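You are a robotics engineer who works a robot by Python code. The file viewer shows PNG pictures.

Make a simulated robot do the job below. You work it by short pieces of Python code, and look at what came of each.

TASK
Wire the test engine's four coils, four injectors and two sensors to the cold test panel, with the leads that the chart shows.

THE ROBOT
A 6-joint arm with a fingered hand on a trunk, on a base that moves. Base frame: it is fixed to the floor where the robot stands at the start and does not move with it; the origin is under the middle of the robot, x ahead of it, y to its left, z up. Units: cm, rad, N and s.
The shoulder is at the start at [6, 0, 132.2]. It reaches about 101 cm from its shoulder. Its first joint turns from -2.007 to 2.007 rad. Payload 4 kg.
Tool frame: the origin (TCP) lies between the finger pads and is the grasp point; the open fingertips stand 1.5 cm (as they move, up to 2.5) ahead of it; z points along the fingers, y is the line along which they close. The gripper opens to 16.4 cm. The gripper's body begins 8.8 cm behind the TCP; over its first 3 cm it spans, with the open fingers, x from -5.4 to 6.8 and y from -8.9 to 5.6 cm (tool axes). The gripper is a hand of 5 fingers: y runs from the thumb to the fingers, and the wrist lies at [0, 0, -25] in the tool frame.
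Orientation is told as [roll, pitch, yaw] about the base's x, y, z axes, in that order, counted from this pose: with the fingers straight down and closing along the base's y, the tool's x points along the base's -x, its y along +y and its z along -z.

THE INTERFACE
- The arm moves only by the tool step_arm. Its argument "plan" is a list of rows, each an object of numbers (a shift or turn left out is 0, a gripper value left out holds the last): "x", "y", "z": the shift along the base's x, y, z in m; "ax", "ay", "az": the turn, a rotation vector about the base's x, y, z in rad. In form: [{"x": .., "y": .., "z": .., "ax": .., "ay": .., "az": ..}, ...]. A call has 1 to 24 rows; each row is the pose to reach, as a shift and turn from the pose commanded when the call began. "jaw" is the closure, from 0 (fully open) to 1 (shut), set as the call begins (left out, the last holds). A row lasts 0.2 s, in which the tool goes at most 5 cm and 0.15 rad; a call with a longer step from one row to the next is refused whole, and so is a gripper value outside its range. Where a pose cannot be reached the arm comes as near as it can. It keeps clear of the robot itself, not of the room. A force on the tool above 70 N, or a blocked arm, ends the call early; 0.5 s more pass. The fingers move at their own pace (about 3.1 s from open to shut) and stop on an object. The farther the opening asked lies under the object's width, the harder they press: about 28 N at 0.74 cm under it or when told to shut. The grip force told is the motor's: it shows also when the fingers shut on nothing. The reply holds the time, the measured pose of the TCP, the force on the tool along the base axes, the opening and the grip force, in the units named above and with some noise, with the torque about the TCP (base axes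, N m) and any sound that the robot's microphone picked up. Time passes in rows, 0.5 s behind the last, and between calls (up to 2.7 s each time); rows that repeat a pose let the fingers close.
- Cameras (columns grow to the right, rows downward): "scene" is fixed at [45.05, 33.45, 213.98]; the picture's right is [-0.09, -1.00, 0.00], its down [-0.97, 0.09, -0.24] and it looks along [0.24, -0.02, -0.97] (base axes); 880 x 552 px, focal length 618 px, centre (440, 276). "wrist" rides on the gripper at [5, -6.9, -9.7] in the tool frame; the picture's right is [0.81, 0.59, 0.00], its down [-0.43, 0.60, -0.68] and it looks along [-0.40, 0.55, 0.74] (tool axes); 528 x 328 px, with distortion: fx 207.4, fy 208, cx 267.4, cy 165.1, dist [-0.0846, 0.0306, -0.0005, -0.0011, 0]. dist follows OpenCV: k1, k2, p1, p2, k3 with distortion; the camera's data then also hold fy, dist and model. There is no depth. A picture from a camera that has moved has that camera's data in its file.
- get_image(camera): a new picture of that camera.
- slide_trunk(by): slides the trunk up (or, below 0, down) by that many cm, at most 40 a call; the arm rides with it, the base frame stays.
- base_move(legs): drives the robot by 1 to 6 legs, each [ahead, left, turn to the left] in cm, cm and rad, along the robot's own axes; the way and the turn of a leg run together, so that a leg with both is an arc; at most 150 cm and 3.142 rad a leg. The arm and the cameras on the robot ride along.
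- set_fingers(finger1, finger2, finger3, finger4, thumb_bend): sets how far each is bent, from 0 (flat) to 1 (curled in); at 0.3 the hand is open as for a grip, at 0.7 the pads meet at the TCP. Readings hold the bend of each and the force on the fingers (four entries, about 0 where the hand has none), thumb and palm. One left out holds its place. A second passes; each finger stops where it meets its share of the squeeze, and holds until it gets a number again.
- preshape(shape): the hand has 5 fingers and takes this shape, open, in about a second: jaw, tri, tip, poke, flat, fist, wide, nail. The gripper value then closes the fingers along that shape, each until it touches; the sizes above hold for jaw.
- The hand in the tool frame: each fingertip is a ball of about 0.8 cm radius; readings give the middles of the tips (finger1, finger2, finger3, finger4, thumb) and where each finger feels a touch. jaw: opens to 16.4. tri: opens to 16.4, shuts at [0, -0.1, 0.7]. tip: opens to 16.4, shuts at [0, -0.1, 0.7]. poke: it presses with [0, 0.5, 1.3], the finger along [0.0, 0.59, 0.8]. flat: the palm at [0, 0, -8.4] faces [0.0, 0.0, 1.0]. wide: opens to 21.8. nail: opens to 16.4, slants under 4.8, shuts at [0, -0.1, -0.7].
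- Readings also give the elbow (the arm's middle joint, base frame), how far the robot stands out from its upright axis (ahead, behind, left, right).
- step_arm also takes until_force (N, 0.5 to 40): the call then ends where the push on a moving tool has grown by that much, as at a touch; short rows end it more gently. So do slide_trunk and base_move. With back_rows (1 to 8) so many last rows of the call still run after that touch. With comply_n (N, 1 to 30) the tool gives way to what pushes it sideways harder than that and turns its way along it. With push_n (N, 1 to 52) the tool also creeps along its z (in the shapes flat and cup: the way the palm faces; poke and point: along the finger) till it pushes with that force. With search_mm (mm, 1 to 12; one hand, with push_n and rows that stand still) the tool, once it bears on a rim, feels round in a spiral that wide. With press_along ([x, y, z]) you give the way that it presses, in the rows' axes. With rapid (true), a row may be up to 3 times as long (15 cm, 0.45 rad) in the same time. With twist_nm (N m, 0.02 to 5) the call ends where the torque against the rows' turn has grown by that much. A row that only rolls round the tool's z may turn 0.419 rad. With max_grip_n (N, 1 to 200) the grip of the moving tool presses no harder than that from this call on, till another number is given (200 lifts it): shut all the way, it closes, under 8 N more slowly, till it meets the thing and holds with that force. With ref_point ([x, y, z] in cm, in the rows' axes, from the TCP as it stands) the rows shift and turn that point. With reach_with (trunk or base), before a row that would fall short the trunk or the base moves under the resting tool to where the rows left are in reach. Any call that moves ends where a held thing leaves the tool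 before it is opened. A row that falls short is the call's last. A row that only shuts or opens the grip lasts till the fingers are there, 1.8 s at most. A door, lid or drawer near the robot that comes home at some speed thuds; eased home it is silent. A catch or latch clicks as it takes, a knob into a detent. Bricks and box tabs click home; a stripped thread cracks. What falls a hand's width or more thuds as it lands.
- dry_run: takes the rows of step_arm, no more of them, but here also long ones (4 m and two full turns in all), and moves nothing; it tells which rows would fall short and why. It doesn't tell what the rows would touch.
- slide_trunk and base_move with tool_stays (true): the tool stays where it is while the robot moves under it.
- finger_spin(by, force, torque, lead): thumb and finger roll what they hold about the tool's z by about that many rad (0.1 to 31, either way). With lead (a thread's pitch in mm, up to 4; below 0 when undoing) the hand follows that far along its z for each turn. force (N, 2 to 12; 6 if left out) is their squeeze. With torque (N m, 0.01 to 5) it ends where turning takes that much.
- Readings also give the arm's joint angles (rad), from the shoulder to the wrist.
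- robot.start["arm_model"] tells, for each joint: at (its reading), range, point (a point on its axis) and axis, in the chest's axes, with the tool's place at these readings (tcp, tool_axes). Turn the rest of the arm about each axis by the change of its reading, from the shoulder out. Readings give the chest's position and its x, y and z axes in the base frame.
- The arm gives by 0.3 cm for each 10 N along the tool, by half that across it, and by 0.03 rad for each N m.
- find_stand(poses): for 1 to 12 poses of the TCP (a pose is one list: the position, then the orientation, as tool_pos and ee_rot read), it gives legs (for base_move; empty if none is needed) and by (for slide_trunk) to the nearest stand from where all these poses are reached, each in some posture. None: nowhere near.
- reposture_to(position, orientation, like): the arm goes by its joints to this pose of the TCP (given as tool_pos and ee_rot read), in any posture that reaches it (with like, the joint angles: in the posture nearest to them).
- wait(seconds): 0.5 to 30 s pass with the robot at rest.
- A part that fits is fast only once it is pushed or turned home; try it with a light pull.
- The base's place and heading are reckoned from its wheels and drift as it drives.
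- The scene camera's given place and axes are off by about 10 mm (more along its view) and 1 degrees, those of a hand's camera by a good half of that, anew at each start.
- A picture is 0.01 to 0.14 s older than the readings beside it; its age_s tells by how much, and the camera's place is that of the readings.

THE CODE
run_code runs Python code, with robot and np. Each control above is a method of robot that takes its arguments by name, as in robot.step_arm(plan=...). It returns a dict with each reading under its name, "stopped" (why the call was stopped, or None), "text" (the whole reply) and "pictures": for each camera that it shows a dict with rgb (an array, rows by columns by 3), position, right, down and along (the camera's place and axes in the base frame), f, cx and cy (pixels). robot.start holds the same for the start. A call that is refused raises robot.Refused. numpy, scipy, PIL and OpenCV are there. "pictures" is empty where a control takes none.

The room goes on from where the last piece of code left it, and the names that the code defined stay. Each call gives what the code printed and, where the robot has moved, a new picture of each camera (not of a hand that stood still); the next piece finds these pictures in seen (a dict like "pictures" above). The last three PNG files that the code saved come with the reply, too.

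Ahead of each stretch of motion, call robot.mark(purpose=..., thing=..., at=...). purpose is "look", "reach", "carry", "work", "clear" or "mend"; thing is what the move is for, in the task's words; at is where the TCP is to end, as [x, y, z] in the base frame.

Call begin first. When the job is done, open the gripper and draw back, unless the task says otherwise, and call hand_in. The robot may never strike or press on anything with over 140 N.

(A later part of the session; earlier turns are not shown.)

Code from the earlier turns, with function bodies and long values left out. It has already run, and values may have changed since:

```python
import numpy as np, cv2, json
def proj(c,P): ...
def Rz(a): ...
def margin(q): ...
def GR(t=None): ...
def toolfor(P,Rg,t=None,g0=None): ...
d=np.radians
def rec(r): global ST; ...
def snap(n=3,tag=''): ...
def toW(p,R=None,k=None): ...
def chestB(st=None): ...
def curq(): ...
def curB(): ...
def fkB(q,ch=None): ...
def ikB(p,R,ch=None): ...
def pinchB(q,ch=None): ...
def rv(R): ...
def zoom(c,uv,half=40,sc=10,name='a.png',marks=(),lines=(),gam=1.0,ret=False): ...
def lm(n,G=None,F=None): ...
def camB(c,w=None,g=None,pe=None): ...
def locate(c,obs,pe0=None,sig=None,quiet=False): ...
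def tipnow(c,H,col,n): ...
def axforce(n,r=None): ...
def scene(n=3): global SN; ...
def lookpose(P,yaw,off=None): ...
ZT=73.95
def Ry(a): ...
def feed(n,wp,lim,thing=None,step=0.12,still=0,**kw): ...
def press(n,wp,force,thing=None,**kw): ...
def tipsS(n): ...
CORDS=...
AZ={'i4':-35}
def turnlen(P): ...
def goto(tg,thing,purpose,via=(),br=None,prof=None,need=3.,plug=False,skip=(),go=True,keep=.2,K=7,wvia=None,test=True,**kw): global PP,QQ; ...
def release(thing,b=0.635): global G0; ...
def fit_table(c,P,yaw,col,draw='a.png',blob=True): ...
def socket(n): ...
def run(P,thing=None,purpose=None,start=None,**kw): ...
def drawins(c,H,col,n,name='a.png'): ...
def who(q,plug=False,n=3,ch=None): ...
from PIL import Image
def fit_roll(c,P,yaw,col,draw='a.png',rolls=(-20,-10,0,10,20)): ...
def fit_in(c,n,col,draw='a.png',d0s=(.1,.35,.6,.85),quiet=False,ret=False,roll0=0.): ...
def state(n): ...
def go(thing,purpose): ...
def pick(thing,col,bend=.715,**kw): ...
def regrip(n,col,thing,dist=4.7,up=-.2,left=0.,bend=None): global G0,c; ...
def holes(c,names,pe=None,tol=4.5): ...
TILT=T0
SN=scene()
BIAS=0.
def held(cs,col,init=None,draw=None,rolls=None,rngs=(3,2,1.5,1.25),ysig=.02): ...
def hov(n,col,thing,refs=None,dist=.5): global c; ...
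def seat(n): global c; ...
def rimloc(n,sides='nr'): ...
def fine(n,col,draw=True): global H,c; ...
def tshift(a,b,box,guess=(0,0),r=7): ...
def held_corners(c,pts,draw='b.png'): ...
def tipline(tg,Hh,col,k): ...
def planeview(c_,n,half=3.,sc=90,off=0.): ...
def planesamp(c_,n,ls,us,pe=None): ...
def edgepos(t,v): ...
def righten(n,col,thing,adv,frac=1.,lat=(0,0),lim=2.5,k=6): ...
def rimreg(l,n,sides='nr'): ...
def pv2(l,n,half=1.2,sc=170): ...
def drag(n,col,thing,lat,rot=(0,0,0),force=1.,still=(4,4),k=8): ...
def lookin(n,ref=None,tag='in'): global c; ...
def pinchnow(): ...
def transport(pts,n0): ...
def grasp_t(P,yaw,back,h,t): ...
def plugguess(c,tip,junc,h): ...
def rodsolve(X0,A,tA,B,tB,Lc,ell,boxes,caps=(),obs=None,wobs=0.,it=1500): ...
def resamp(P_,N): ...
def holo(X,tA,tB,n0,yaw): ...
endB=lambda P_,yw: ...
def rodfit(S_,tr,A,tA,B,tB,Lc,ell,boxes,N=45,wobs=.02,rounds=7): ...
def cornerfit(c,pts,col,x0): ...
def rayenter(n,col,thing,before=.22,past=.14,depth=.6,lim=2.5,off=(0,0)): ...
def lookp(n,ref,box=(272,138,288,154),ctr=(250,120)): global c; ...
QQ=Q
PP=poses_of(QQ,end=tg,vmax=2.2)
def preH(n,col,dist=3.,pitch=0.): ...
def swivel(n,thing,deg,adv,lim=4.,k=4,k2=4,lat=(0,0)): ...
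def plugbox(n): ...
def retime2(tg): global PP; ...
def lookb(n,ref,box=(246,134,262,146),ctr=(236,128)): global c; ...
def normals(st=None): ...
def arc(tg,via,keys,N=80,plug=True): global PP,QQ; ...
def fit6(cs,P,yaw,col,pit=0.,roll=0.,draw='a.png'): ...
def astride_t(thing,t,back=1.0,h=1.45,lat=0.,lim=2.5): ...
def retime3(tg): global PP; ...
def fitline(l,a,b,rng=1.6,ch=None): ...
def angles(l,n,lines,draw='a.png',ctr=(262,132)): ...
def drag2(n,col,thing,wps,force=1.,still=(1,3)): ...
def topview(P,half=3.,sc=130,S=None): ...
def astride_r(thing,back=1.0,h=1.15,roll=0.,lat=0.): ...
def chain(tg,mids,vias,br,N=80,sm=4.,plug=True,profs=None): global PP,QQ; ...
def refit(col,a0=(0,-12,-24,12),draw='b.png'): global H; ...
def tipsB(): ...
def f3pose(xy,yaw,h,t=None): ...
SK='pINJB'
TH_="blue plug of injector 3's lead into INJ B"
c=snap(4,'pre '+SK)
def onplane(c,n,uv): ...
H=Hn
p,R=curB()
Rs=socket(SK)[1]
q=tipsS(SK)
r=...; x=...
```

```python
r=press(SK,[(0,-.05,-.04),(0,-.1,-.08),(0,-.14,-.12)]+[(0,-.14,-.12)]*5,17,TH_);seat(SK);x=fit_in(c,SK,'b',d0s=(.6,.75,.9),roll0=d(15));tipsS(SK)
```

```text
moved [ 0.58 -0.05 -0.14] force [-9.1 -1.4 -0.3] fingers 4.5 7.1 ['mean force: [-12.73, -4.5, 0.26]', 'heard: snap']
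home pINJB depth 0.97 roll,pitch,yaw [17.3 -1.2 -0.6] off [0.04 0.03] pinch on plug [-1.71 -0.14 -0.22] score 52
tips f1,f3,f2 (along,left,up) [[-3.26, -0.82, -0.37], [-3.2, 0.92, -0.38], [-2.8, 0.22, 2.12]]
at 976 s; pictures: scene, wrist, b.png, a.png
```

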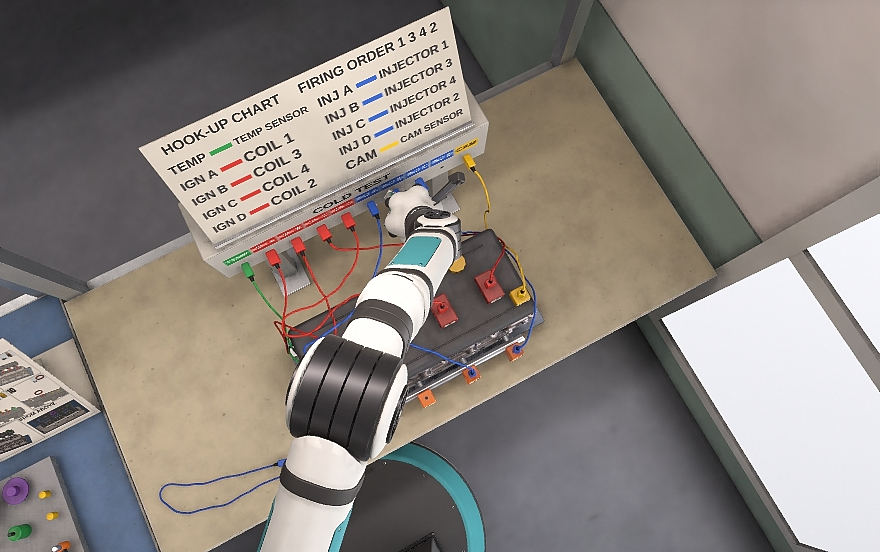

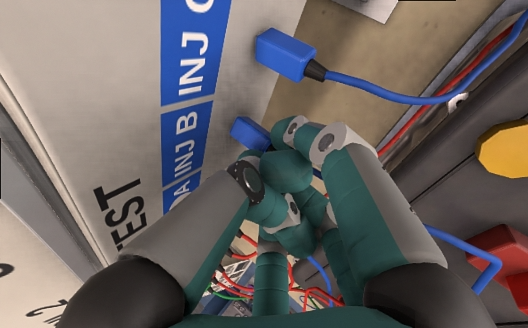

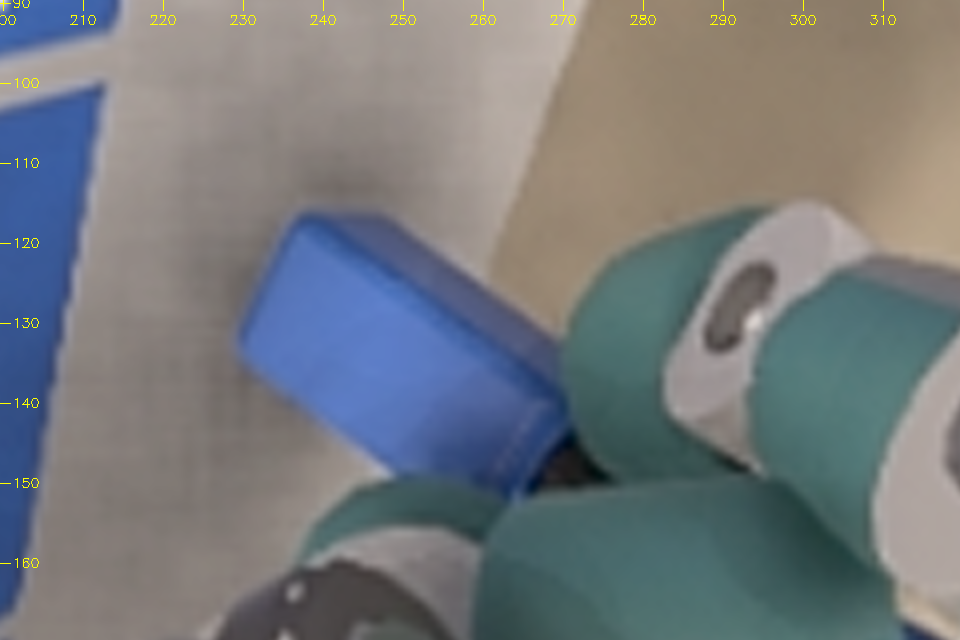

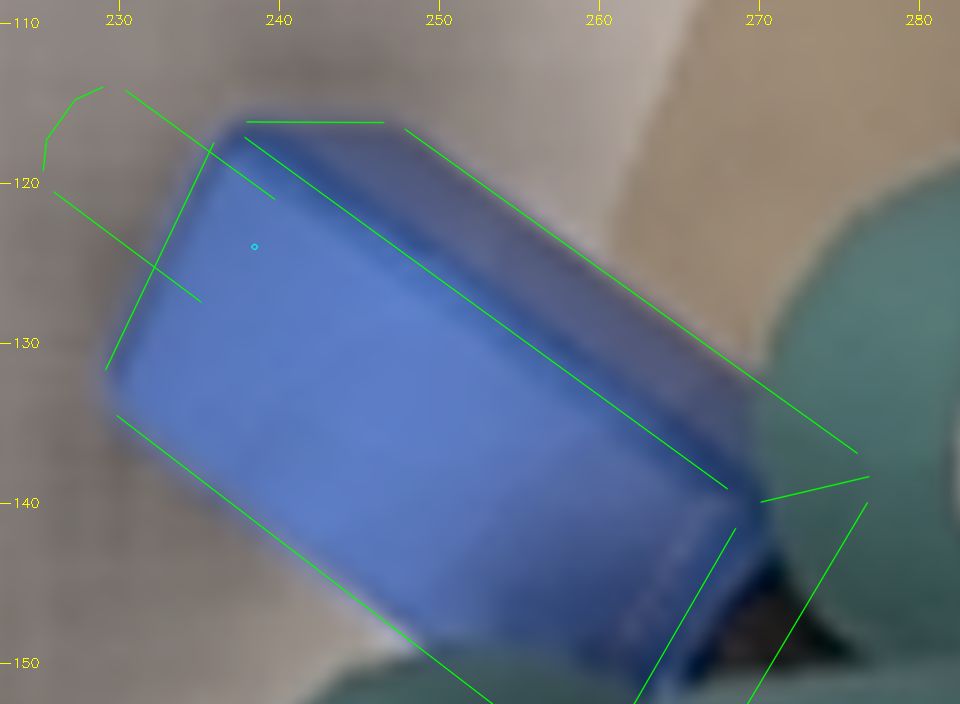

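```python
Rs=socket(SK)[1];p0,R0=curB()
robot.mark(purpose="clear",thing=TH_,at=[float(v) for v in toW(p0+Rs@[-.9,0,0])])
r=run([(p0+Rs@[-.45,0,0],R0),(p0+Rs@[-.9,0,0],R0)]);print(axforce(SK).round(1))
release(TH_,.635);tipsS(SK);print(ST['bend'])
scene();Image.fromarray(topview(np.array([63.,55.,ZT+.8]),half=12,sc=36)).save('a.png')
for P_ in ([64,52,0],[61,47,0]):
  for yw_ in (-180,-150,-120,-98,-70,-45,-20,0,20,45):
    p,R=grasp_t(np.array(P_),d(yw_),1.0,1.15,TILT)
    print(P_[:2],yw_,[(q[3:].round(1).tolist(),round(margin(q),2),[w[:1]+w[2:] for w in who(q,n=3) if w[1]!='table'][0]) for q in ikB(p,R) if margin(q)>.03])
```

```text
[-5.6 -0.9  1.3]
fingers [0.0, 0.0, 0.1, 0.0, 0.0, 0.0] []
tips f1,f3,f2 (along,left,up) [[-3.48, -2.13, -0.25], [-3.54, 2.12, -0.35], [-3.22, 0.24, 2.39]]
[0.63, 0.82, 0.63, 0.9, 1.0]
[64, 52] -180 [([0.1, 0.7, 0.7], 0.66, (9.5, 6))]
[64, 52] -150 [([-0.1, 0.8, 0.6], 0.66, (12.6, 6))]
[64, 52] -120 [([-0.5, 0.7, 0.6], 0.73, (15.8, 30)), ([2.7, -0.7, -2.5], 0.2, (15.8, 30))]
[64, 52] -98 [([-0.8, 0.6, 0.7], 0.8, (12.0, 30)), ([2.3, -0.6, -2.4], 0.52, (12.0, 30))]
[64, 52] -70 [([-1.4, 0.6, 1.0], 0.83, (7.0, 30)), ([1.8, -0.6, -2.2], 0.83, (7.0, 30))]
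[64, 52] -45 [([-1.9, 0.7, 1.2], 0.72, (1.4, 28)), ([1.2, -0.7, -1.9], 0.72, (1.4, 28))]
[64, 52] -20 [([-2.4, 0.9, 1.3], 0.47, (-1.5, 28)), ([0.8, -0.9, -1.9], 0.47, (-1.5, 28))]
[64, 52] 0 [([-2.8, 1.2, 1.0], 0.11, (-1.5, 28)), ([0.4, -1.2, -2.1], 0.21, (-1.5, 28))]
[64, 52] 20 [([-0.1, -1.3, -2.6], 0.12, (0.0, 28))]
[64, 52] 45 [([2.5, 1.0, 0.1], 0.38, (3.0, 28))]
[61, 47] -180 [([0.1, 0.7, 0.6], 0.76, (4.8, 6))]
[61, 47] -150 [([-0.3, 0.6, 0.7], 0.78, (7.7, 6))]
[61, 47] -120 [([-0.6, 0.6, 0.7], 0.84, (9.5, 4)), ([2.5, -0.6, -2.4], 0.37, (9.5, 4))]
[61, 47] -98 [([-1.0, 0.5, 0.9], 0.88, (10.4, 4)), ([2.1, -0.5, -2.2], 0.76, (10.4, 4))]
[61, 47] -70 [([-1.6, 0.6, 1.2], 0.82, (4.1, 28)), ([1.5, -0.6, -1.9], 0.82, (4.1, 28))]
[61, 47] -45 [([-2.1, 0.8, 1.4], 0.65, (-1.0, 28)), ([1.1, -0.8, -1.7], 0.65, (-1.0, 28))]
[61, 47] -20 [([-2.5, 1.1, 1.3], 0.33, (-2.9, 28)), ([0.7, -1.1, -1.8], 0.33, (-2.9, 28))]
[61, 47] 0 [([0.2, -1.4, -2.3], 0.05, (-2.6, 28))]
[61, 47] 20 [([2.7, 1.2, 0.2], 0.16, (-2.3, 28))]
[61, 47] 45 [([2.3, 0.9, -0.1], 0.53, (-0.4, 28))]
at 978 s; pictures: scene, wrist, a.png
```

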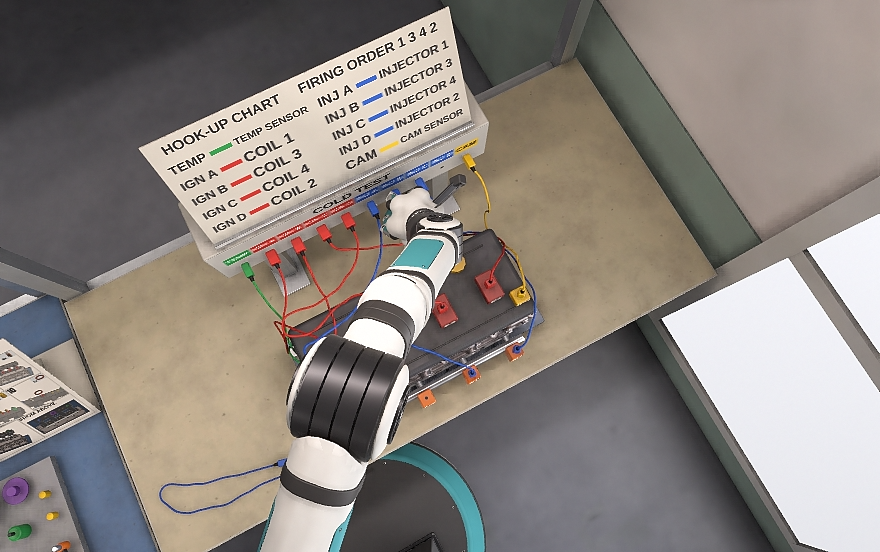

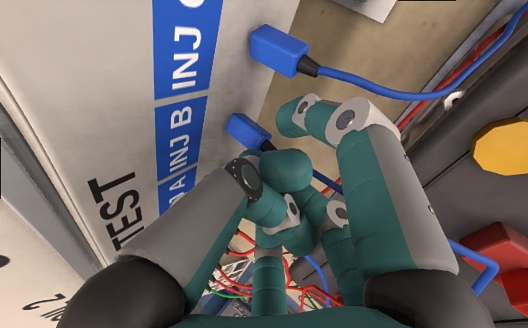

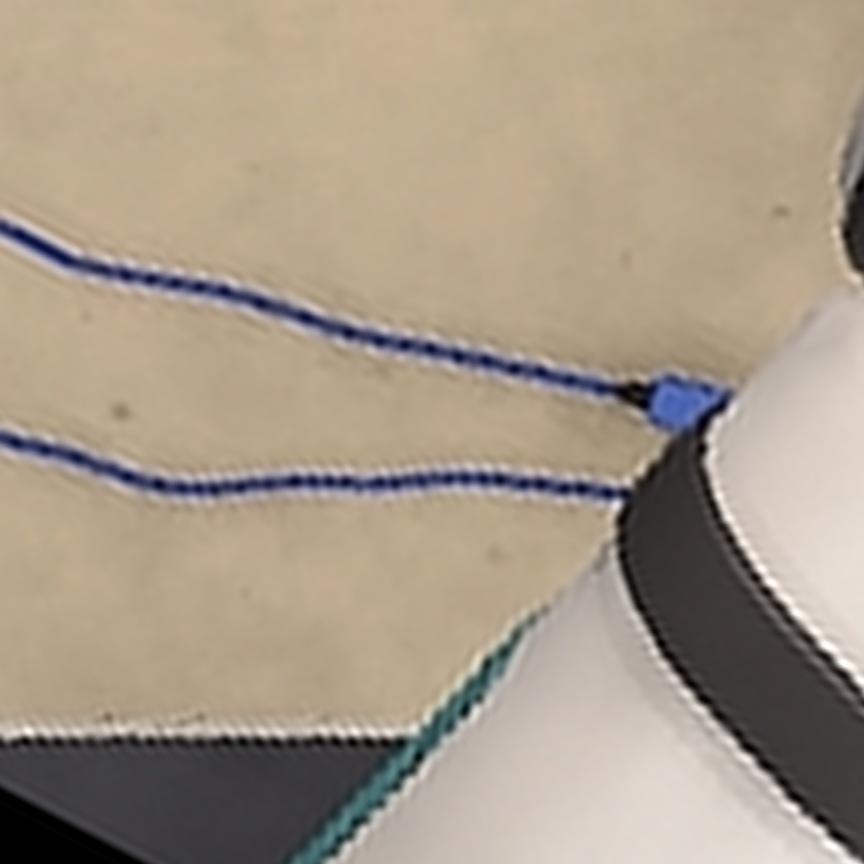

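```python
CORDS['I3']=np.array([(60.9,2.8,88),(61.3,3.4,91),(65,6.5,95),(70,11,99),(78,9,101),(80,3,101),(86,1,103),(93,.9,105),(97.5,.9,105)],float)
PLUG=np.array([63.7,47.6,ZT+.7]);PYAW=d(-102);WHAT="first plug of the last blue lead"
tg=toolfor(*lookpose(PLUG,PYAW,off=(-3.9,.4,4.3)));print([(q.round(2).tolist(),round(margin(q),2)) for q in ikB(*tg)],curq().round(2),pinchnow().round(1))
p0=pinchnow()
goto(tg,WHAT,"reach",via=[p0+[-1.5,0,3.5],[88,6,116],[80,30,114],[70,51,96]],br=0,prof=[(.1,0.0),(.5,.5),(.88,.97)],test=False,need=3.,keep=.4)
print([pinchB(q,chestB()).round(1).tolist() for q in QQ[:12:2]]);print([who(QQ[i],n=1)[0] for i in range(0,len(QQ),5)]);print(QQ[::10].round(2))
```

```text
[([-0.61, 1.58, 1.62, -0.8, 0.6, 0.7], 0.81), ([-0.61, 1.58, 1.62, 2.34, -0.6, -2.44], 0.52)] [0.83 1.12 1.41 1.3  0.48 1.78] [ 94.    0.9 104.7]
min clear 0.20 at 0 (sphere 11), margin 0.26, min|j6| 0.47, rows 34
[94, 1, 105]:0.2 [91, 2, 112]:3.0 [87, 9, 116]:6.5 [83, 20, 115]:9.1 [79, 31, 113]:9.8 [75, 42, 108]:11.1 [71, 50, 99]:13.0 [68, 51, 90]:9.6 [65, 51, 79]:4.3
[0.83 1.12 1.41 1.3  0.48 1.78] -> [-0.61  1.58  1.62 -0.8   0.6   0.7 ] turn [4.5, 1.79]
[[93.9, 0.7, 104.7], [93.4, 0.7, 106.4], [92.8, 0.8, 107.8], [92.2, 1.1, 109.1], [91.5, 1.6, 110.5], [90.7, 2.5, 112.1]]
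[(0.2, 'I3', 11), (3.0, 'I3', 0), (4.7, 'panel', 0), (6.5, 'panel', 0), (8.2, 'panel', 0), (9.1, 'panel', 2), (9.2, 'panel', 2), (9.8, 'panel', 2), (10.0, 'C1', 4), (11.1, 'C1', 5), (11.9, 'chart2', 26), (13.0, 'I1', 6), (15.0, 'I1', 6), (15.9, 'G', 6), (14.3, 'B4', 23), (9.6, 'table', 0), (4.3, 'table', 4)]
[[ 0.83  1.12  1.41  1.3   0.48  1.78]
 [ 0.91  1.01  1.38  0.93  0.83  1.63]
 [ 0.87  0.92  1.43  0.66  1.07  1.38]
 [ 0.7   0.85  1.57  0.45  1.15  1.12]
 [ 0.46  0.79  1.74  0.27  1.11  0.91]
 [ 0.14  0.86  1.84  0.12  1.    0.77]
 [-0.2   1.06  1.81 -0.08  0.86  0.67]
 [-0.4   1.29  1.75 -0.38  0.71  0.64]
 [-0.61  1.58  1.62 -0.8   0.6   0.7 ]]
at 978 s; pictures: none, as the robot has not moved
```

```python
via=[p0+[-1.2,0,3.5],[89,6,115],[82,30,114],[71,51,96]]
for keys in ([(0,0,0,0),(.12,0,0,0),(.5,-50,4,0),(.9,-100,0,0),(1,-102,0,0)],[(0,0,0,0),(.12,0,0,0),(.5,-50,-12,0),(.9,-100,0,0),(1,-102,0,0)],[(0,0,0,0),(.12,0,0,0),(.5,-55,18,0),(.9,-100,0,0),(1,-102,0,0)]):
    arc(tg,via,keys,plug=False);print(turnlen(PP),QQ[::10,3:].round(2).tolist());print([who(QQ[i],n=1)[0] for i in range(0,len(QQ),8)])
```

```text
min clear 0.20 at 0 (sphere 11), margin -2.62, min|j6| 0.24, rows 29
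[94, 1, 105]:0.2 [92, 1, 110]:2.1 [89, 6, 115]:6.1 [86, 14, 115]:8.6 [84, 24, 114]:9.2 [81, 32, 114]:10.5 [78, 41, 109]:11.9 [74, 48, 102]:13.3 [71, 51, 95]:11.0 [68, 51, 88]:8.6 [65, 51, 79]:4.3
[0.83 1.12 1.41 1.3  0.48 1.78] -> [-0.61  1.58  1.62  5.48  0.6   0.7 ] end err [0. 0. 0.] 0.0 29 rows; margins [0.94, 0.93, 0.74, 0.46, -0.75, -1.48, -1.89, -2.28, -2.52, -2.6, -2.62]
(np.float64(1.79), np.float64(1.79)) [[1.3, 0.48, 1.78], [1.28, 0.48, 1.8], [1.72, 0.33, 1.56], [3.32, 0.27, 0.52], [4.34, 0.44, 0.19], [4.86, 0.6, 0.39], [5.29, 0.66, 0.53], [5.45, 0.65, 0.63], [5.48, 0.6, 0.7]]
[(0.2, 'I3', 11), (4.5, 'I3', 0), (7.5, 'panel', 4), (9.5, 'panel', 4), (9.8, 'C2', 0), (10.7, 'C1', 0), (13.3, 'I1', 0), (14.8, 'B4', 23), (12.2, 'B4', 23), (10.5, 'B4', 23), (4.3, 'table', 0)]
min clear 0.20 at 0 (sphere 11), margin -2.62, min|j6| 0.40, rows 28
[94, 1, 105]:0.2 [92, 1, 110]:2.1 [89, 6, 115]:6.1 [86, 14, 115]:8.6 [84, 24, 114]:9.1 [81, 32, 114]:10.5 [78, 41, 109]:11.8 [74, 48, 102]:13.3 [71, 51, 95]:11.1 [68, 51, 88]:8.6 [65, 51, 79]:4.3
[0.83 1.12 1.41 1.3  0.48 1.78] -> [-0.61  1.58  1.62  5.48  0.6   0.7 ] end err [0. 0. 0.] 0.0 28 rows; margins [0.94, 0.93, 0.72, 0.33, -0.6, -1.28, -1.86, -2.31, -2.54, -2.6, -2.62]
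(np.float64(1.84), np.float64(1.79)) [[1.3, 0.48, 1.78], [1.28, 0.49, 1.8], [1.96, 0.4, 1.3], [3.26, 0.62, 0.6], [4.14, 0.81, 0.54], [4.85, 0.82, 0.53], [5.32, 0.76, 0.53], [5.45, 0.65, 0.63], [5.48, 0.6, 0.7]]
[(0.2, 'I3', 11), (4.5, 'I3', 0), (7.5, 'panel', 4), (9.5, 'panel', 4), (9.8, 'C2', 0), (10.7, 'C1', 0), (13.3, 'I1', 0), (14.5, 'B4', 23), (12.2, 'B4', 23), (10.5, 'B4', 23), (4.3, 'table', 0)]
min clear 0.20 at 0 (sphere 11), margin -3.98, min|j6| 0.02, rows 35
[94, 1, 105]:0.2 [92, 1, 110]:2.1 [89, 6, 115]:6.1 [86, 14, 115]:8.5 [84, 24, 114]:9.1 [81, 32, 114]:10.5 [78, 41, 109]:12.0 [74, 48, 102]:13.5 [71, 51, 95]:11.0 [68, 51, 88]:8.6 [65, 51, 79]:4.3
[0.83 1.12 1.41 1.3  0.48 1.78] -> [-0.61  1.58  1.62 -0.8   0.6   6.98] end err [0. 0. 0.] 0.0 35 rows; margins [0.94, 0.93, 0.75, 0.52, -2.08, -2.54, -3.27, -3.7, -3.85, -3.93, -3.98]
(np.float64(1.91), np.float64(1.79)) [[1.3, 0.48, 1.78], [1.28, 0.48, 1.8], [1.45, 0.27, 1.86], [-1.01, 0.07, 4.92], [-1.01, 0.28, 5.54], [-1.23, 0.43, 6.42], [-0.99, 0.58, 6.79], [-0.83, 0.64, 6.91], [-0.8, 0.6, 6.98]]
[(0.2, 'I3', 11), (4.5, 'I3', 0), (7.5, 'panel', 4), (9.4, 'panel', 4), (9.9, 'C2', 0), (10.8, 'C1', 0), (13.4, 'I1', 0), (15.0, 'B4', 23), (12.2, 'B4', 23), (10.5, 'B4', 23), (4.3, 'table', 0)]
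at 978 s; pictures: none, as the robot has not moved
```

```python
goto(tg,WHAT,"reach",via=[p0+[-1.5,0,3.5],[88,6,116],[80,30,114],[70,51,96]],br=0,prof=[(.1,0.0),(.5,.5),(.88,.97)],test=False,need=3.,keep=.4)
r=go(WHAT,"reach");c=snap(4,'look P2a');PLUG,PYAW,rl=fit_roll(c,PLUG,PYAW,'b',draw='a.png',rolls=(-10,0,10));zoom(c,(264,125),(70,50),7,'b.png',gam=.8)
```

```text
min clear 0.20 at 0 (sphere 11), margin 0.26, min|j6| 0.47, rows 34
[94, 1, 105]:0.2 [91, 2, 112]:3.0 [87, 9, 116]:6.5 [83, 20, 115]:9.1 [79, 31, 113]:9.8 [75, 42, 108]:11.1 [71, 50, 99]:13.0 [68, 51, 90]:9.6 [65, 51, 79]:4.3
[0.83 1.12 1.41 1.3  0.48 1.78] -> [-0.61  1.58  1.62 -0.8   0.6   0.7 ] turn [4.5, 1.79]
at [-0.61  1.58  1.63 -0.8   0.6   0.71] off [-0.18  0.17  0.08] fingers 0.0 0.1 []
fit [63.89 47.4 ] yaw,roll [-102.7    1.5] score 69
at 987 s; pictures: scene, wrist, a.png, b.png
```

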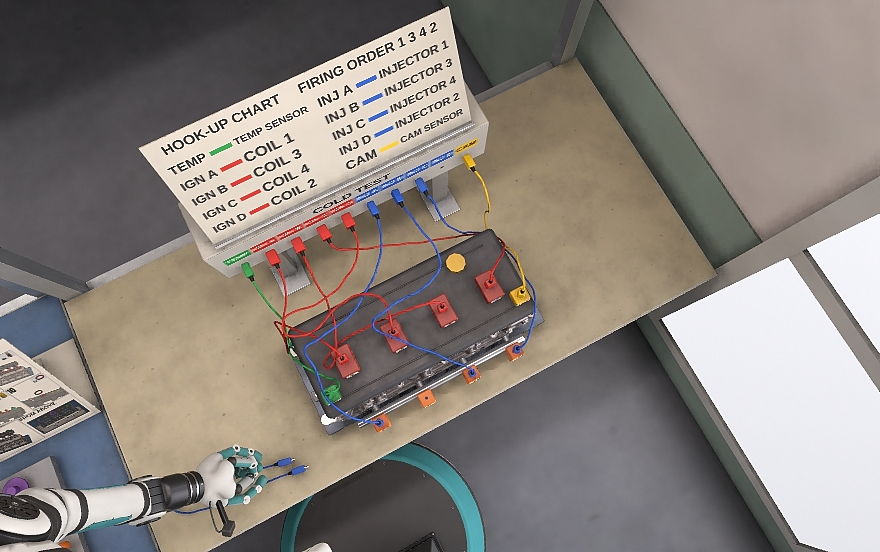

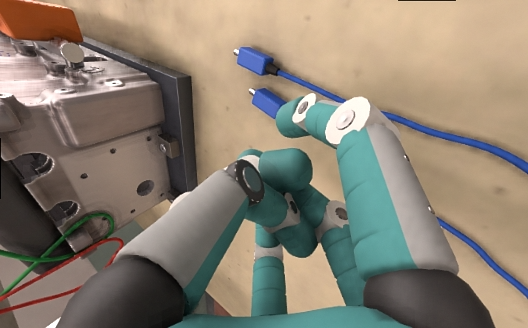

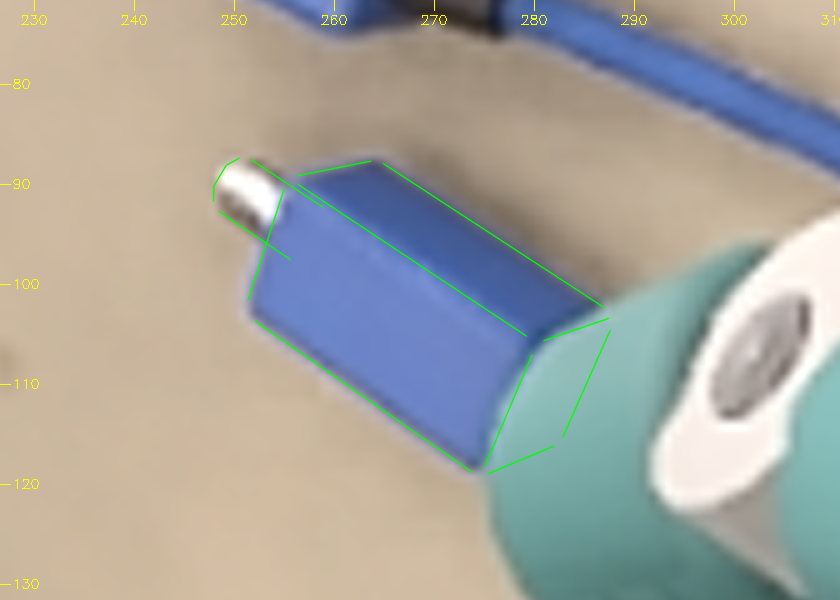

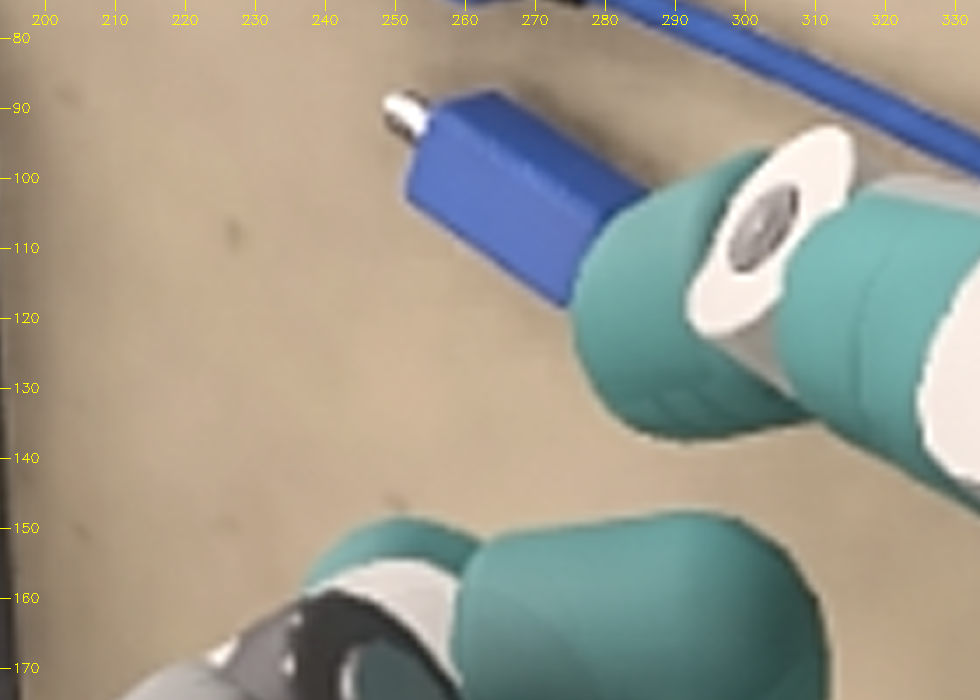

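```python
P2B,y2b=fit_table(c,np.array([60.7,45.4,0]),d(-98),'b',draw=None,blob=False)
pick(WHAT,'b',back=1.05,h=1.1,lat=.25);print(normals())
if min(ST['finger forces'][0],ST['finger forces'][2])>3: H=held(c,'b',H,draw='a.png',rolls=(0,),ysig=.06)
```

```text
table fit [60.9  45.36] yaw -98.0 n 123 med 0.12
tips f1,f3 (fwd,left,above table) [[-0.88, -1.93, 0.92], [-0.93, 2.31, 0.87]]
bend [0.66, 0.66] fingers [5.9, 0.0, 6.2, 0.0]
tips f1,f3 (fwd,left,above table) [[-0.31, -1.04, 1.19], [-0.43, 1.44, 1.19]]
held: centre [ 0.69  0.06 -0.38] roll,pitch,yaw [ 3.3 -0.3  3.4] sd [1.9 2.2 1.5] tip [ 2.99  0.2  -0.36] score 35
([[-0.07, 0.54, -0.12], [-0.0, -0.43, 0.06]], np.float64(2.48))
held: centre [ 0.77  0.2  -0.57] roll,pitch,yaw [ 3.4 -0.4  3.3] tip [ 3.06  0.33 -0.55] score 34
at 989 s; pictures: scene, wrist, a.png
```

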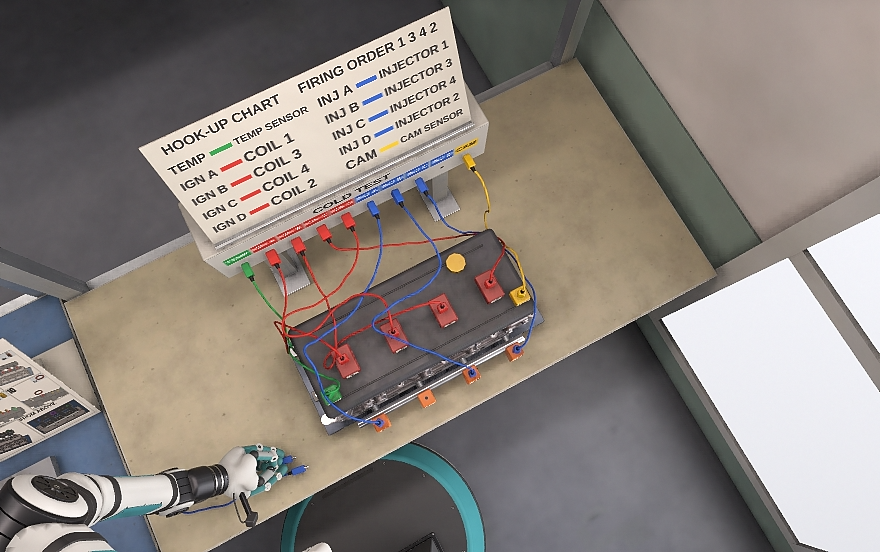

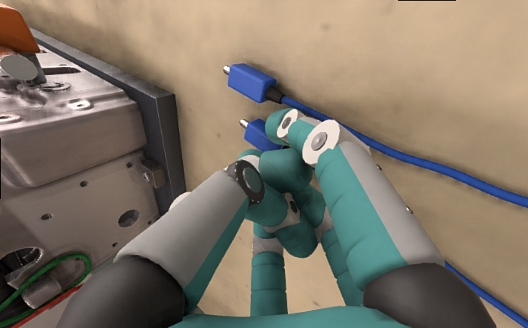

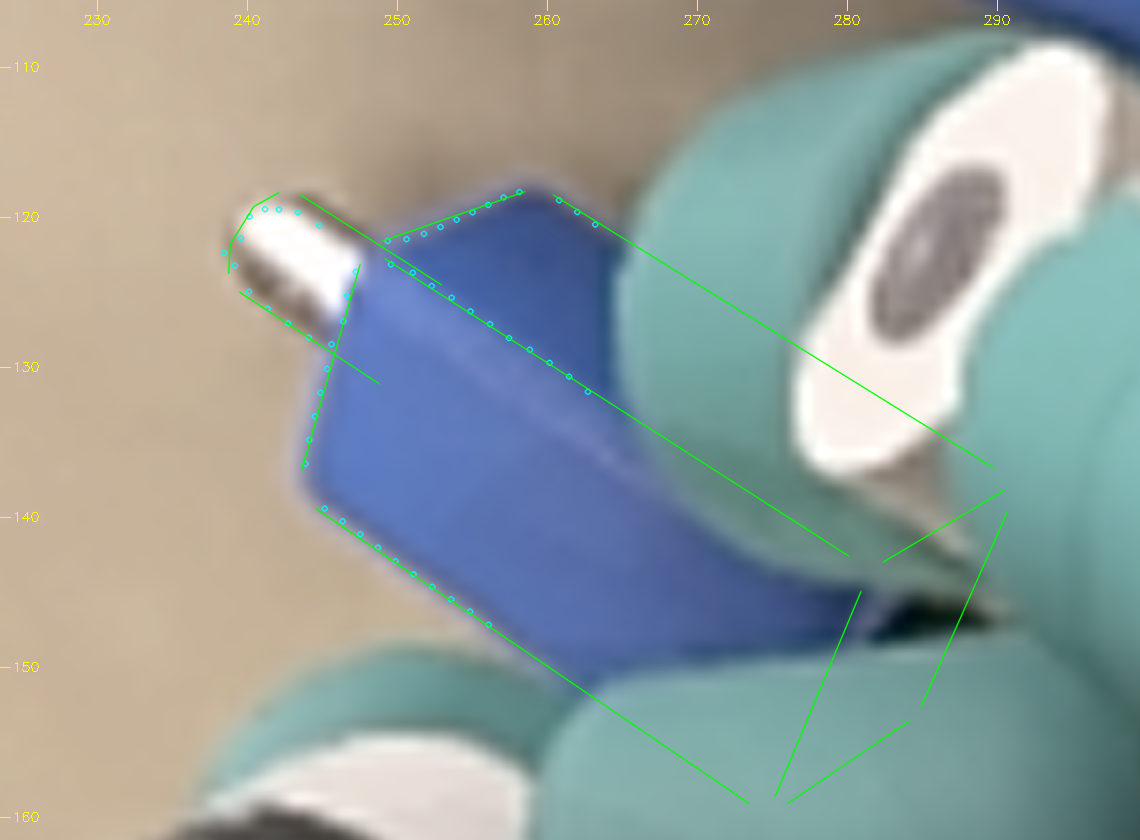

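```python
SK='i2';TH_="blue plug into injector 2"
CORDS['I3']=np.array([(60.9,2.8,88),(61.5,3.6,91),(66,8,95.5),(72,13,98.5),(76,15.5,99.5),(78.5,13,101),(79,6,102),(82,-.5,102),(86,-.8,103),(93,.9,105),(97.5,.9,105)],float)
for az in (-25,-15,-8,0,10):
    AZ[SK]=az;tg=preH(SK,'b',3.);S_,Rs=socket(SK);fin=toolfor(S_+Rs@[-2.2,0,0],Rs)
    print(az,[(q.round(2).tolist(),round(margin(q),2),[w for w in who(q,n=4) if w[1]!='inj2'][:2]) for q in ikB(*fin) if margin(q)>.03])
AZ[SK]=-10;tg=preH(SK,'b',3.);p0=pinchnow();Rg1=tg[1]@GR();print(np.degrees(rv(Rg1@(Rz(d(-10))@Ry(d(90))).T)).round(1))
via=[p0+[.5,-1,8],[65,40,97],[63,28,105],[61,17,103],[60.9,13.6,96.5]]
arc(tg,via,[(0,-102.7,0,0),(.15,-100,5,0),(.45,-80,40,0),(.75,-35,75,0),(.95,-12,89,0),(1,-10,90,0)]);print(turnlen(PP),QQ[::10,3:].round(2).tolist())
goto(tg,TH_,"carry",via=via,br=0,prof=[(.12,0.0),(.5,.45),(.9,.98)],test=False,need=3.,keep=.3,plug=True);print(QQ[::10,3:].round(2).tolist());print([who(QQ[i],n=1,plug=True)[0] for i in range(0,len(QQ),8)])
```

```text
-25 [([1.41, 1.56, 1.99, 2.36, 1.19, -2.87], 0.14, [(-1.1, 'B4', 26), (-1.1, 'C1', 26)]), ([1.41, 1.56, 1.99, -0.79, -1.19, 0.28], 0.23, [(-1.1, 'B4', 26), (-1.1, 'C1', 26)])]
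-15 [([1.48, 1.53, 1.93, 2.12, 1.07, -2.86], 0.15, [(2.3, 'B4', 26), (2.3, 'C1', 26)]), ([1.48, 1.53, 1.93, -1.02, -1.07, 0.29], 0.34, [(2.3, 'B4', 26), (2.3, 'C1', 26)])]
-8 [([1.51, 1.52, 1.88, 1.96, 1.01, -2.82], 0.19, [(3.5, 'engine', 0), (4.0, 'rail', 0)]), ([1.51, 1.52, 1.88, -1.18, -1.01, 0.33], 0.41, [(3.5, 'engine', 0), (4.0, 'rail', 0)])]
0 [([1.52, 1.51, 1.82, 1.77, 0.95, -2.75], 0.25, [(3.8, 'engine', 0), (4.0, 'rail', 0)]), ([1.52, 1.51, 1.82, -1.37, -0.95, 0.39], 0.43, [(3.8, 'engine', 0), (4.0, 'rail', 0)])]
10 [([1.52, 1.51, 1.74, 1.54, 0.92, -2.64], 0.36, [(3.4, 'I3', 6), (3.4, 'engine', 4)]), ([1.52, 1.51, 1.74, -1.6, -0.92, 0.5], 0.44, [(3.4, 'I3', 6), (3.4, 'engine', 4)])]
[   1.3    5.  -176.5]
min clear -3.71 at 80 (sphere 22), margin -3.83, min|j6| 0.06, rows 34
[64, 48, 75]:0.1 [65, 47, 81]:2.9 [65, 46, 87]:6.6 [65, 43, 93]:5.9 [65, 39, 99]:5.0 [64, 33, 103]:4.4 [63, 27, 105]:4.3 [62, 20, 104]:5.3 [61, 16, 102]:2.0 [61, 14, 96]:-1.9 [60, 14, 91]:-3.7
[-0.54  1.7   1.55 -0.93  0.58  0.78] -> [ 0.7   1.54  1.19 -6.7   1.29  3.56] end err [ 1.73 -0.06  0.01] 176.6 35 rows; margins [0.84, 0.8, 0.55, 0.27, 0.04, -2.77, -3.21, -3.45, -3.62, -3.77, -3.83]
(np.float64(2.72), np.float64(2.07)) [[-0.93, 0.58, 0.78], [-1.11, 0.5, 0.88], [-1.67, 0.37, 1.19], [-2.61, 0.22, 1.53], [-5.63, 0.19, 3.89], [-6.14, 0.68, 3.85], [-6.41, 1.05, 3.69], [-6.6, 1.25, 3.59], [-6.7, 1.29, 3.56]]
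min clear 0.09 at 0 (sphere 0), margin 0.28, min|j6| 0.48, rows 20
[64, 48, 75]:0.1 [65, 47, 82]:3.5 [65, 44, 90]:7.6 [66, 40, 98]:3.7 [64, 34, 104]:2.9 [63, 25, 106]:3.6 [61, 18, 103]:3.5 [61, 14, 98]:3.4 [60, 14, 91]:3.2
[-0.54  1.7   1.55 -0.93  0.58  0.78] -> [ 1.54  1.41  1.97  1.85  0.98 -2.72] turn [2.51, 2.07]
[[-0.93, 0.58, 0.78], [-0.62, 0.52, 0.45], [-0.34, 0.49, 0.1], [-0.05, 0.48, -0.31], [0.23, 0.48, -0.76], [0.56, 0.51, -1.28], [1.01, 0.57, -1.84], [1.47, 0.71, -2.33], [1.85, 0.98, -2.72]]
[(0.1, 'table', 0), (5.6, 'table', 4), (10.7, 'engine', 15), (7.8, 'engine', 15), (5.0, 'tboot', 6), (2.9, 'G', 5), (4.6, 'G', 4), (3.5, 'B4', 23), (4.0, 'B4', 23), (4.0, 'B4', 23), (3.2, 'inj2', 27)]
at 989 s; pictures: none, as the robot has not moved
```

```python
AZ[SK]=0;tg=preH(SK,'b',3.);Rg1=tg[1]@GR();print(np.degrees(rv(Rg1@(Rz(d(-180))@Ry(d(90))).T)).round(1))
via=[p0+[.5,-1,8],[64,40,97],[62,28,104.5],[61,17,103],[60.6,13.6,96.5]]
goto(tg,TH_,"carry",via=via,br=0,prof=[(.12,0.0),(.5,.45),(.9,.98)],test=False,need=3.5,keep=.3,plug=True);print(QQ[::10,3:].round(2).tolist());print([who(QQ[i],n=1,plug=True)[0] for i in range(0,len(QQ),8)])
print([(fkB(q)[1]@GR())[:,0].round(2).tolist() for q in QQ[::10]]);print([(fkB(q)[1]@GR())[:,2].round(2).tolist() for q in QQ[::10]])
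```

```text
[ 3.4 -0.3  3.4]
min clear 0.09 at 0 (sphere 0), margin 0.29, min|j6| 0.47, rows 19
[64, 48, 75]:0.1 [65, 47, 82]:3.5 [65, 44, 90]:7.9 [65, 40, 98]:4.3 [63, 34, 104]:3.4 [62, 25, 105]:3.8 [61, 17, 103]:3.8 [61, 14, 98]:3.8 [60, 14, 91]:3.2
[-0.54  1.7   1.55 -0.93  0.58  0.78] -> [ 1.54  1.4   1.88  1.62  0.93 -2.62] turn [2.38, 1.98]
[[-0.93, 0.58, 0.78], [-0.64, 0.52, 0.45], [-0.38, 0.48, 0.11], [-0.11, 0.47, -0.3], [0.15, 0.48, -0.75], [0.45, 0.51, -1.26], [0.86, 0.58, -1.79], [1.27, 0.71, -2.24], [1.62, 0.93, -2.62]]
[(0.1, 'table', 0), (5.6, 'table', 4), (10.8, 'engine', 15), (8.0, 'engine', 15), (5.5, 'tboot', 6), (3.5, 'G', 5), (4.9, 'G', 4), (3.9, 'B4', 23), (5.2, 'B4', 23), (4.2, 'engine', 4), (3.2, 'inj2', 27)]
[[-0.21, -0.98, -0.0], [-0.42, -0.9, -0.1], [-0.58, -0.79, -0.2], [-0.7, -0.62, -0.35], [-0.74, -0.41, -0.53], [-0.68, -0.21, -0.71], [-0.5, -0.05, -0.87], [-0.26, 0.05, -0.96], [0.0, 0.06, -1.0]]
[[-0.01, 0.0, 1.0], [0.07, -0.14, 0.99], [0.08, -0.3, 0.95], [-0.03, -0.47, 0.88], [-0.23, -0.58, 0.78], [-0.49, -0.59, 0.64], [-0.75, -0.48, 0.46], [-0.92, -0.3, 0.24], [-1.0, -0.06, -0.01]]
at 989 s; pictures: none, as the robot has not moved
```

```python
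r=go(TH_,"carry");print(normals())
c=snap(4,'pre '+SK);refit('b');ob=holes(c,['i2']);zoom(c,(245,120),(60,42),8,'a.png',gam=.8,marks=[proj(camB(c),lm(SK))])
```

```text
at [ 1.54  1.4   1.89  1.63  0.93 -2.63] off [ 0.1  -0.08  0.05] fingers 5.5 5.5 []
([[0.13, 0.59, 0.02], [0.07, -0.52, -0.06]], np.float64(2.52))
held: centre [ 0.78  0.2  -0.39] roll,pitch,yaw [-2.3  0.1  0.6] tip [ 3.08  0.22 -0.39] score 32
i2 [214.  102.8] pred [211.8 101.7] area 33
at 995 s; pictures: scene, wrist, b.png, a.png
```

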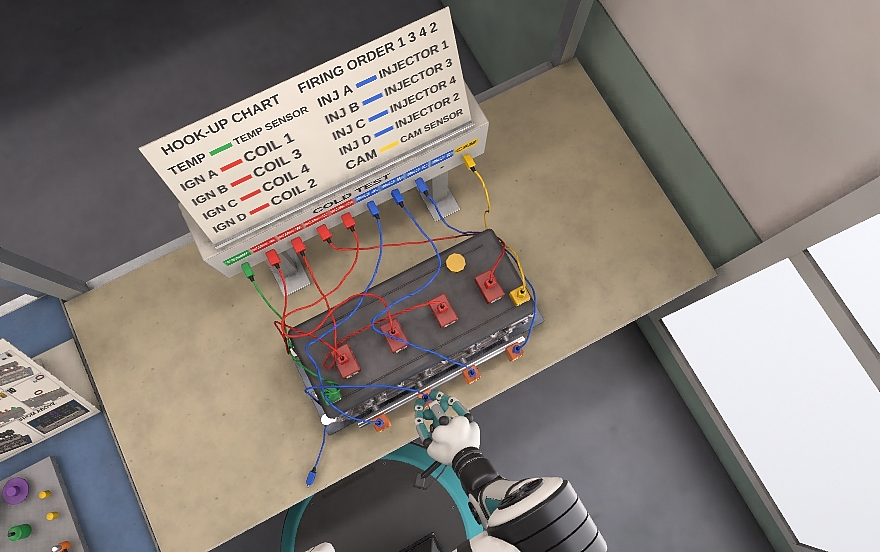

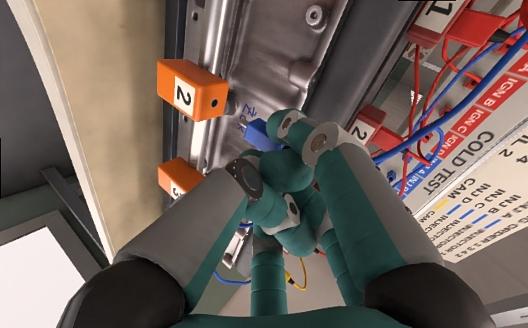

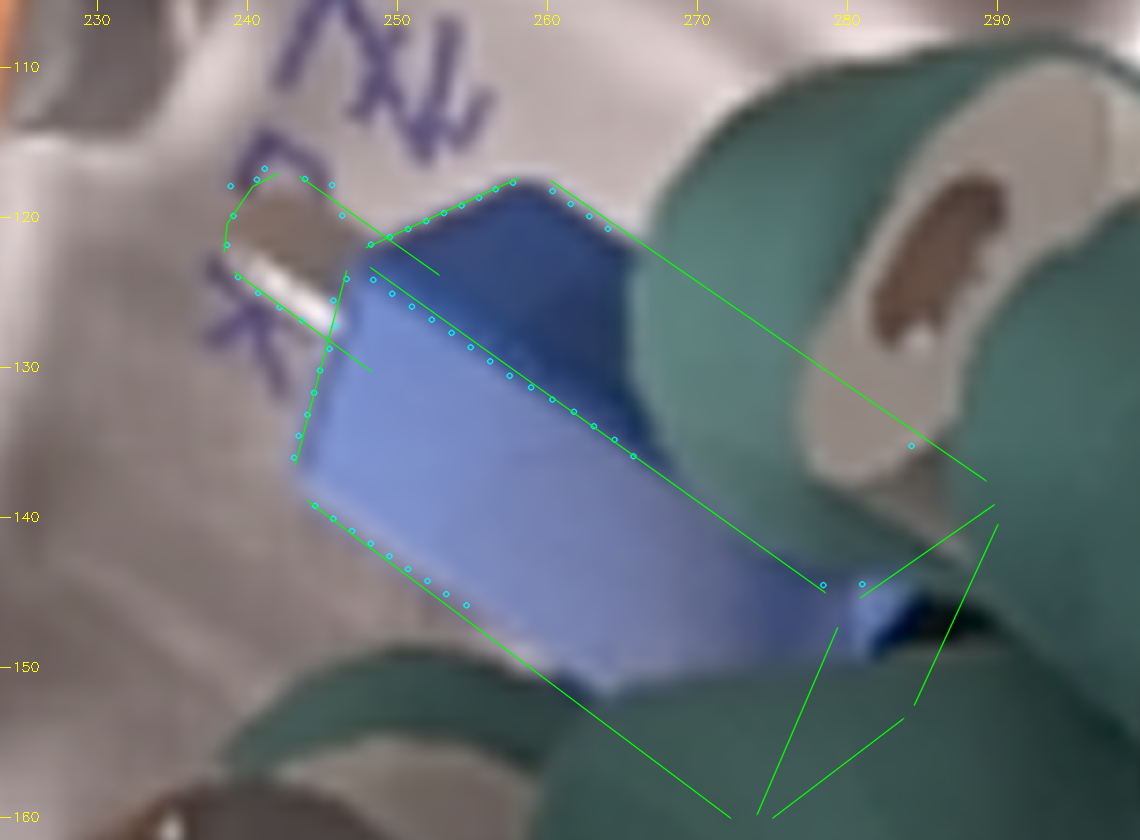

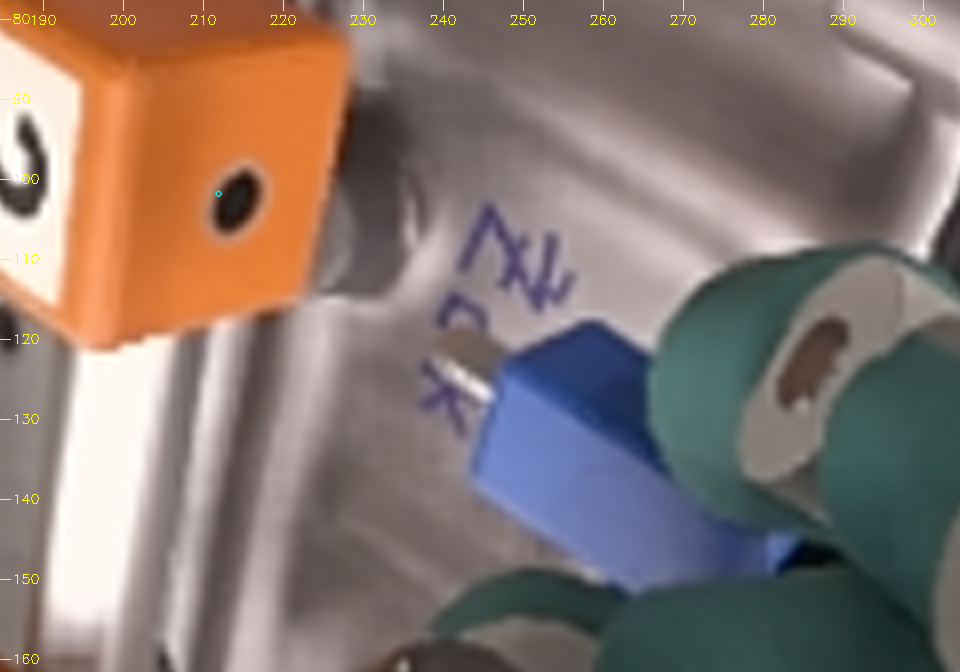

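```python
print(BIAS);locate(c,ob);tipnow(c,H,'b',SK)
hov(SK,'b',TH_,[SK],dist=.55);H=held(c,'b',H,rolls=(0,),ysig=.06);tipnow(c,H,'b',SK);drawins(c,H,'b',SK)
scene();zoom(SN,(345,430),(75,65),7,'b.png')
```

```text
0.0
pose error [-0.1   0.04 -0.13] [0.01 0.02 0.  ] res [-0. -0.]
tip in socket frame (along,left,up) [-2.92 -0.09  0.16] roll,pitch,yaw [-5.4  0.5 -2.6]
i2 [235.3 117. ] pred [235.9 116.7] area 32 
tip in socket frame (along,left,up) [-0.62 -0.1   0.07] roll,pitch,yaw [-5.5 -0.2 -0.3]
fingers [5.6, 0.0, 5.5, 0.0]
held: centre [ 0.79  0.2  -0.41] roll,pitch,yaw [-2.7  0.4  1.8] tip [ 3.09  0.27 -0.43] score 32
tip in socket frame (along,left,up) [-0.61 -0.06  0.04] roll,pitch,yaw [-5.9  0.1  0.9]
at 996 s; pictures: scene, wrist, a.png, b.png
```

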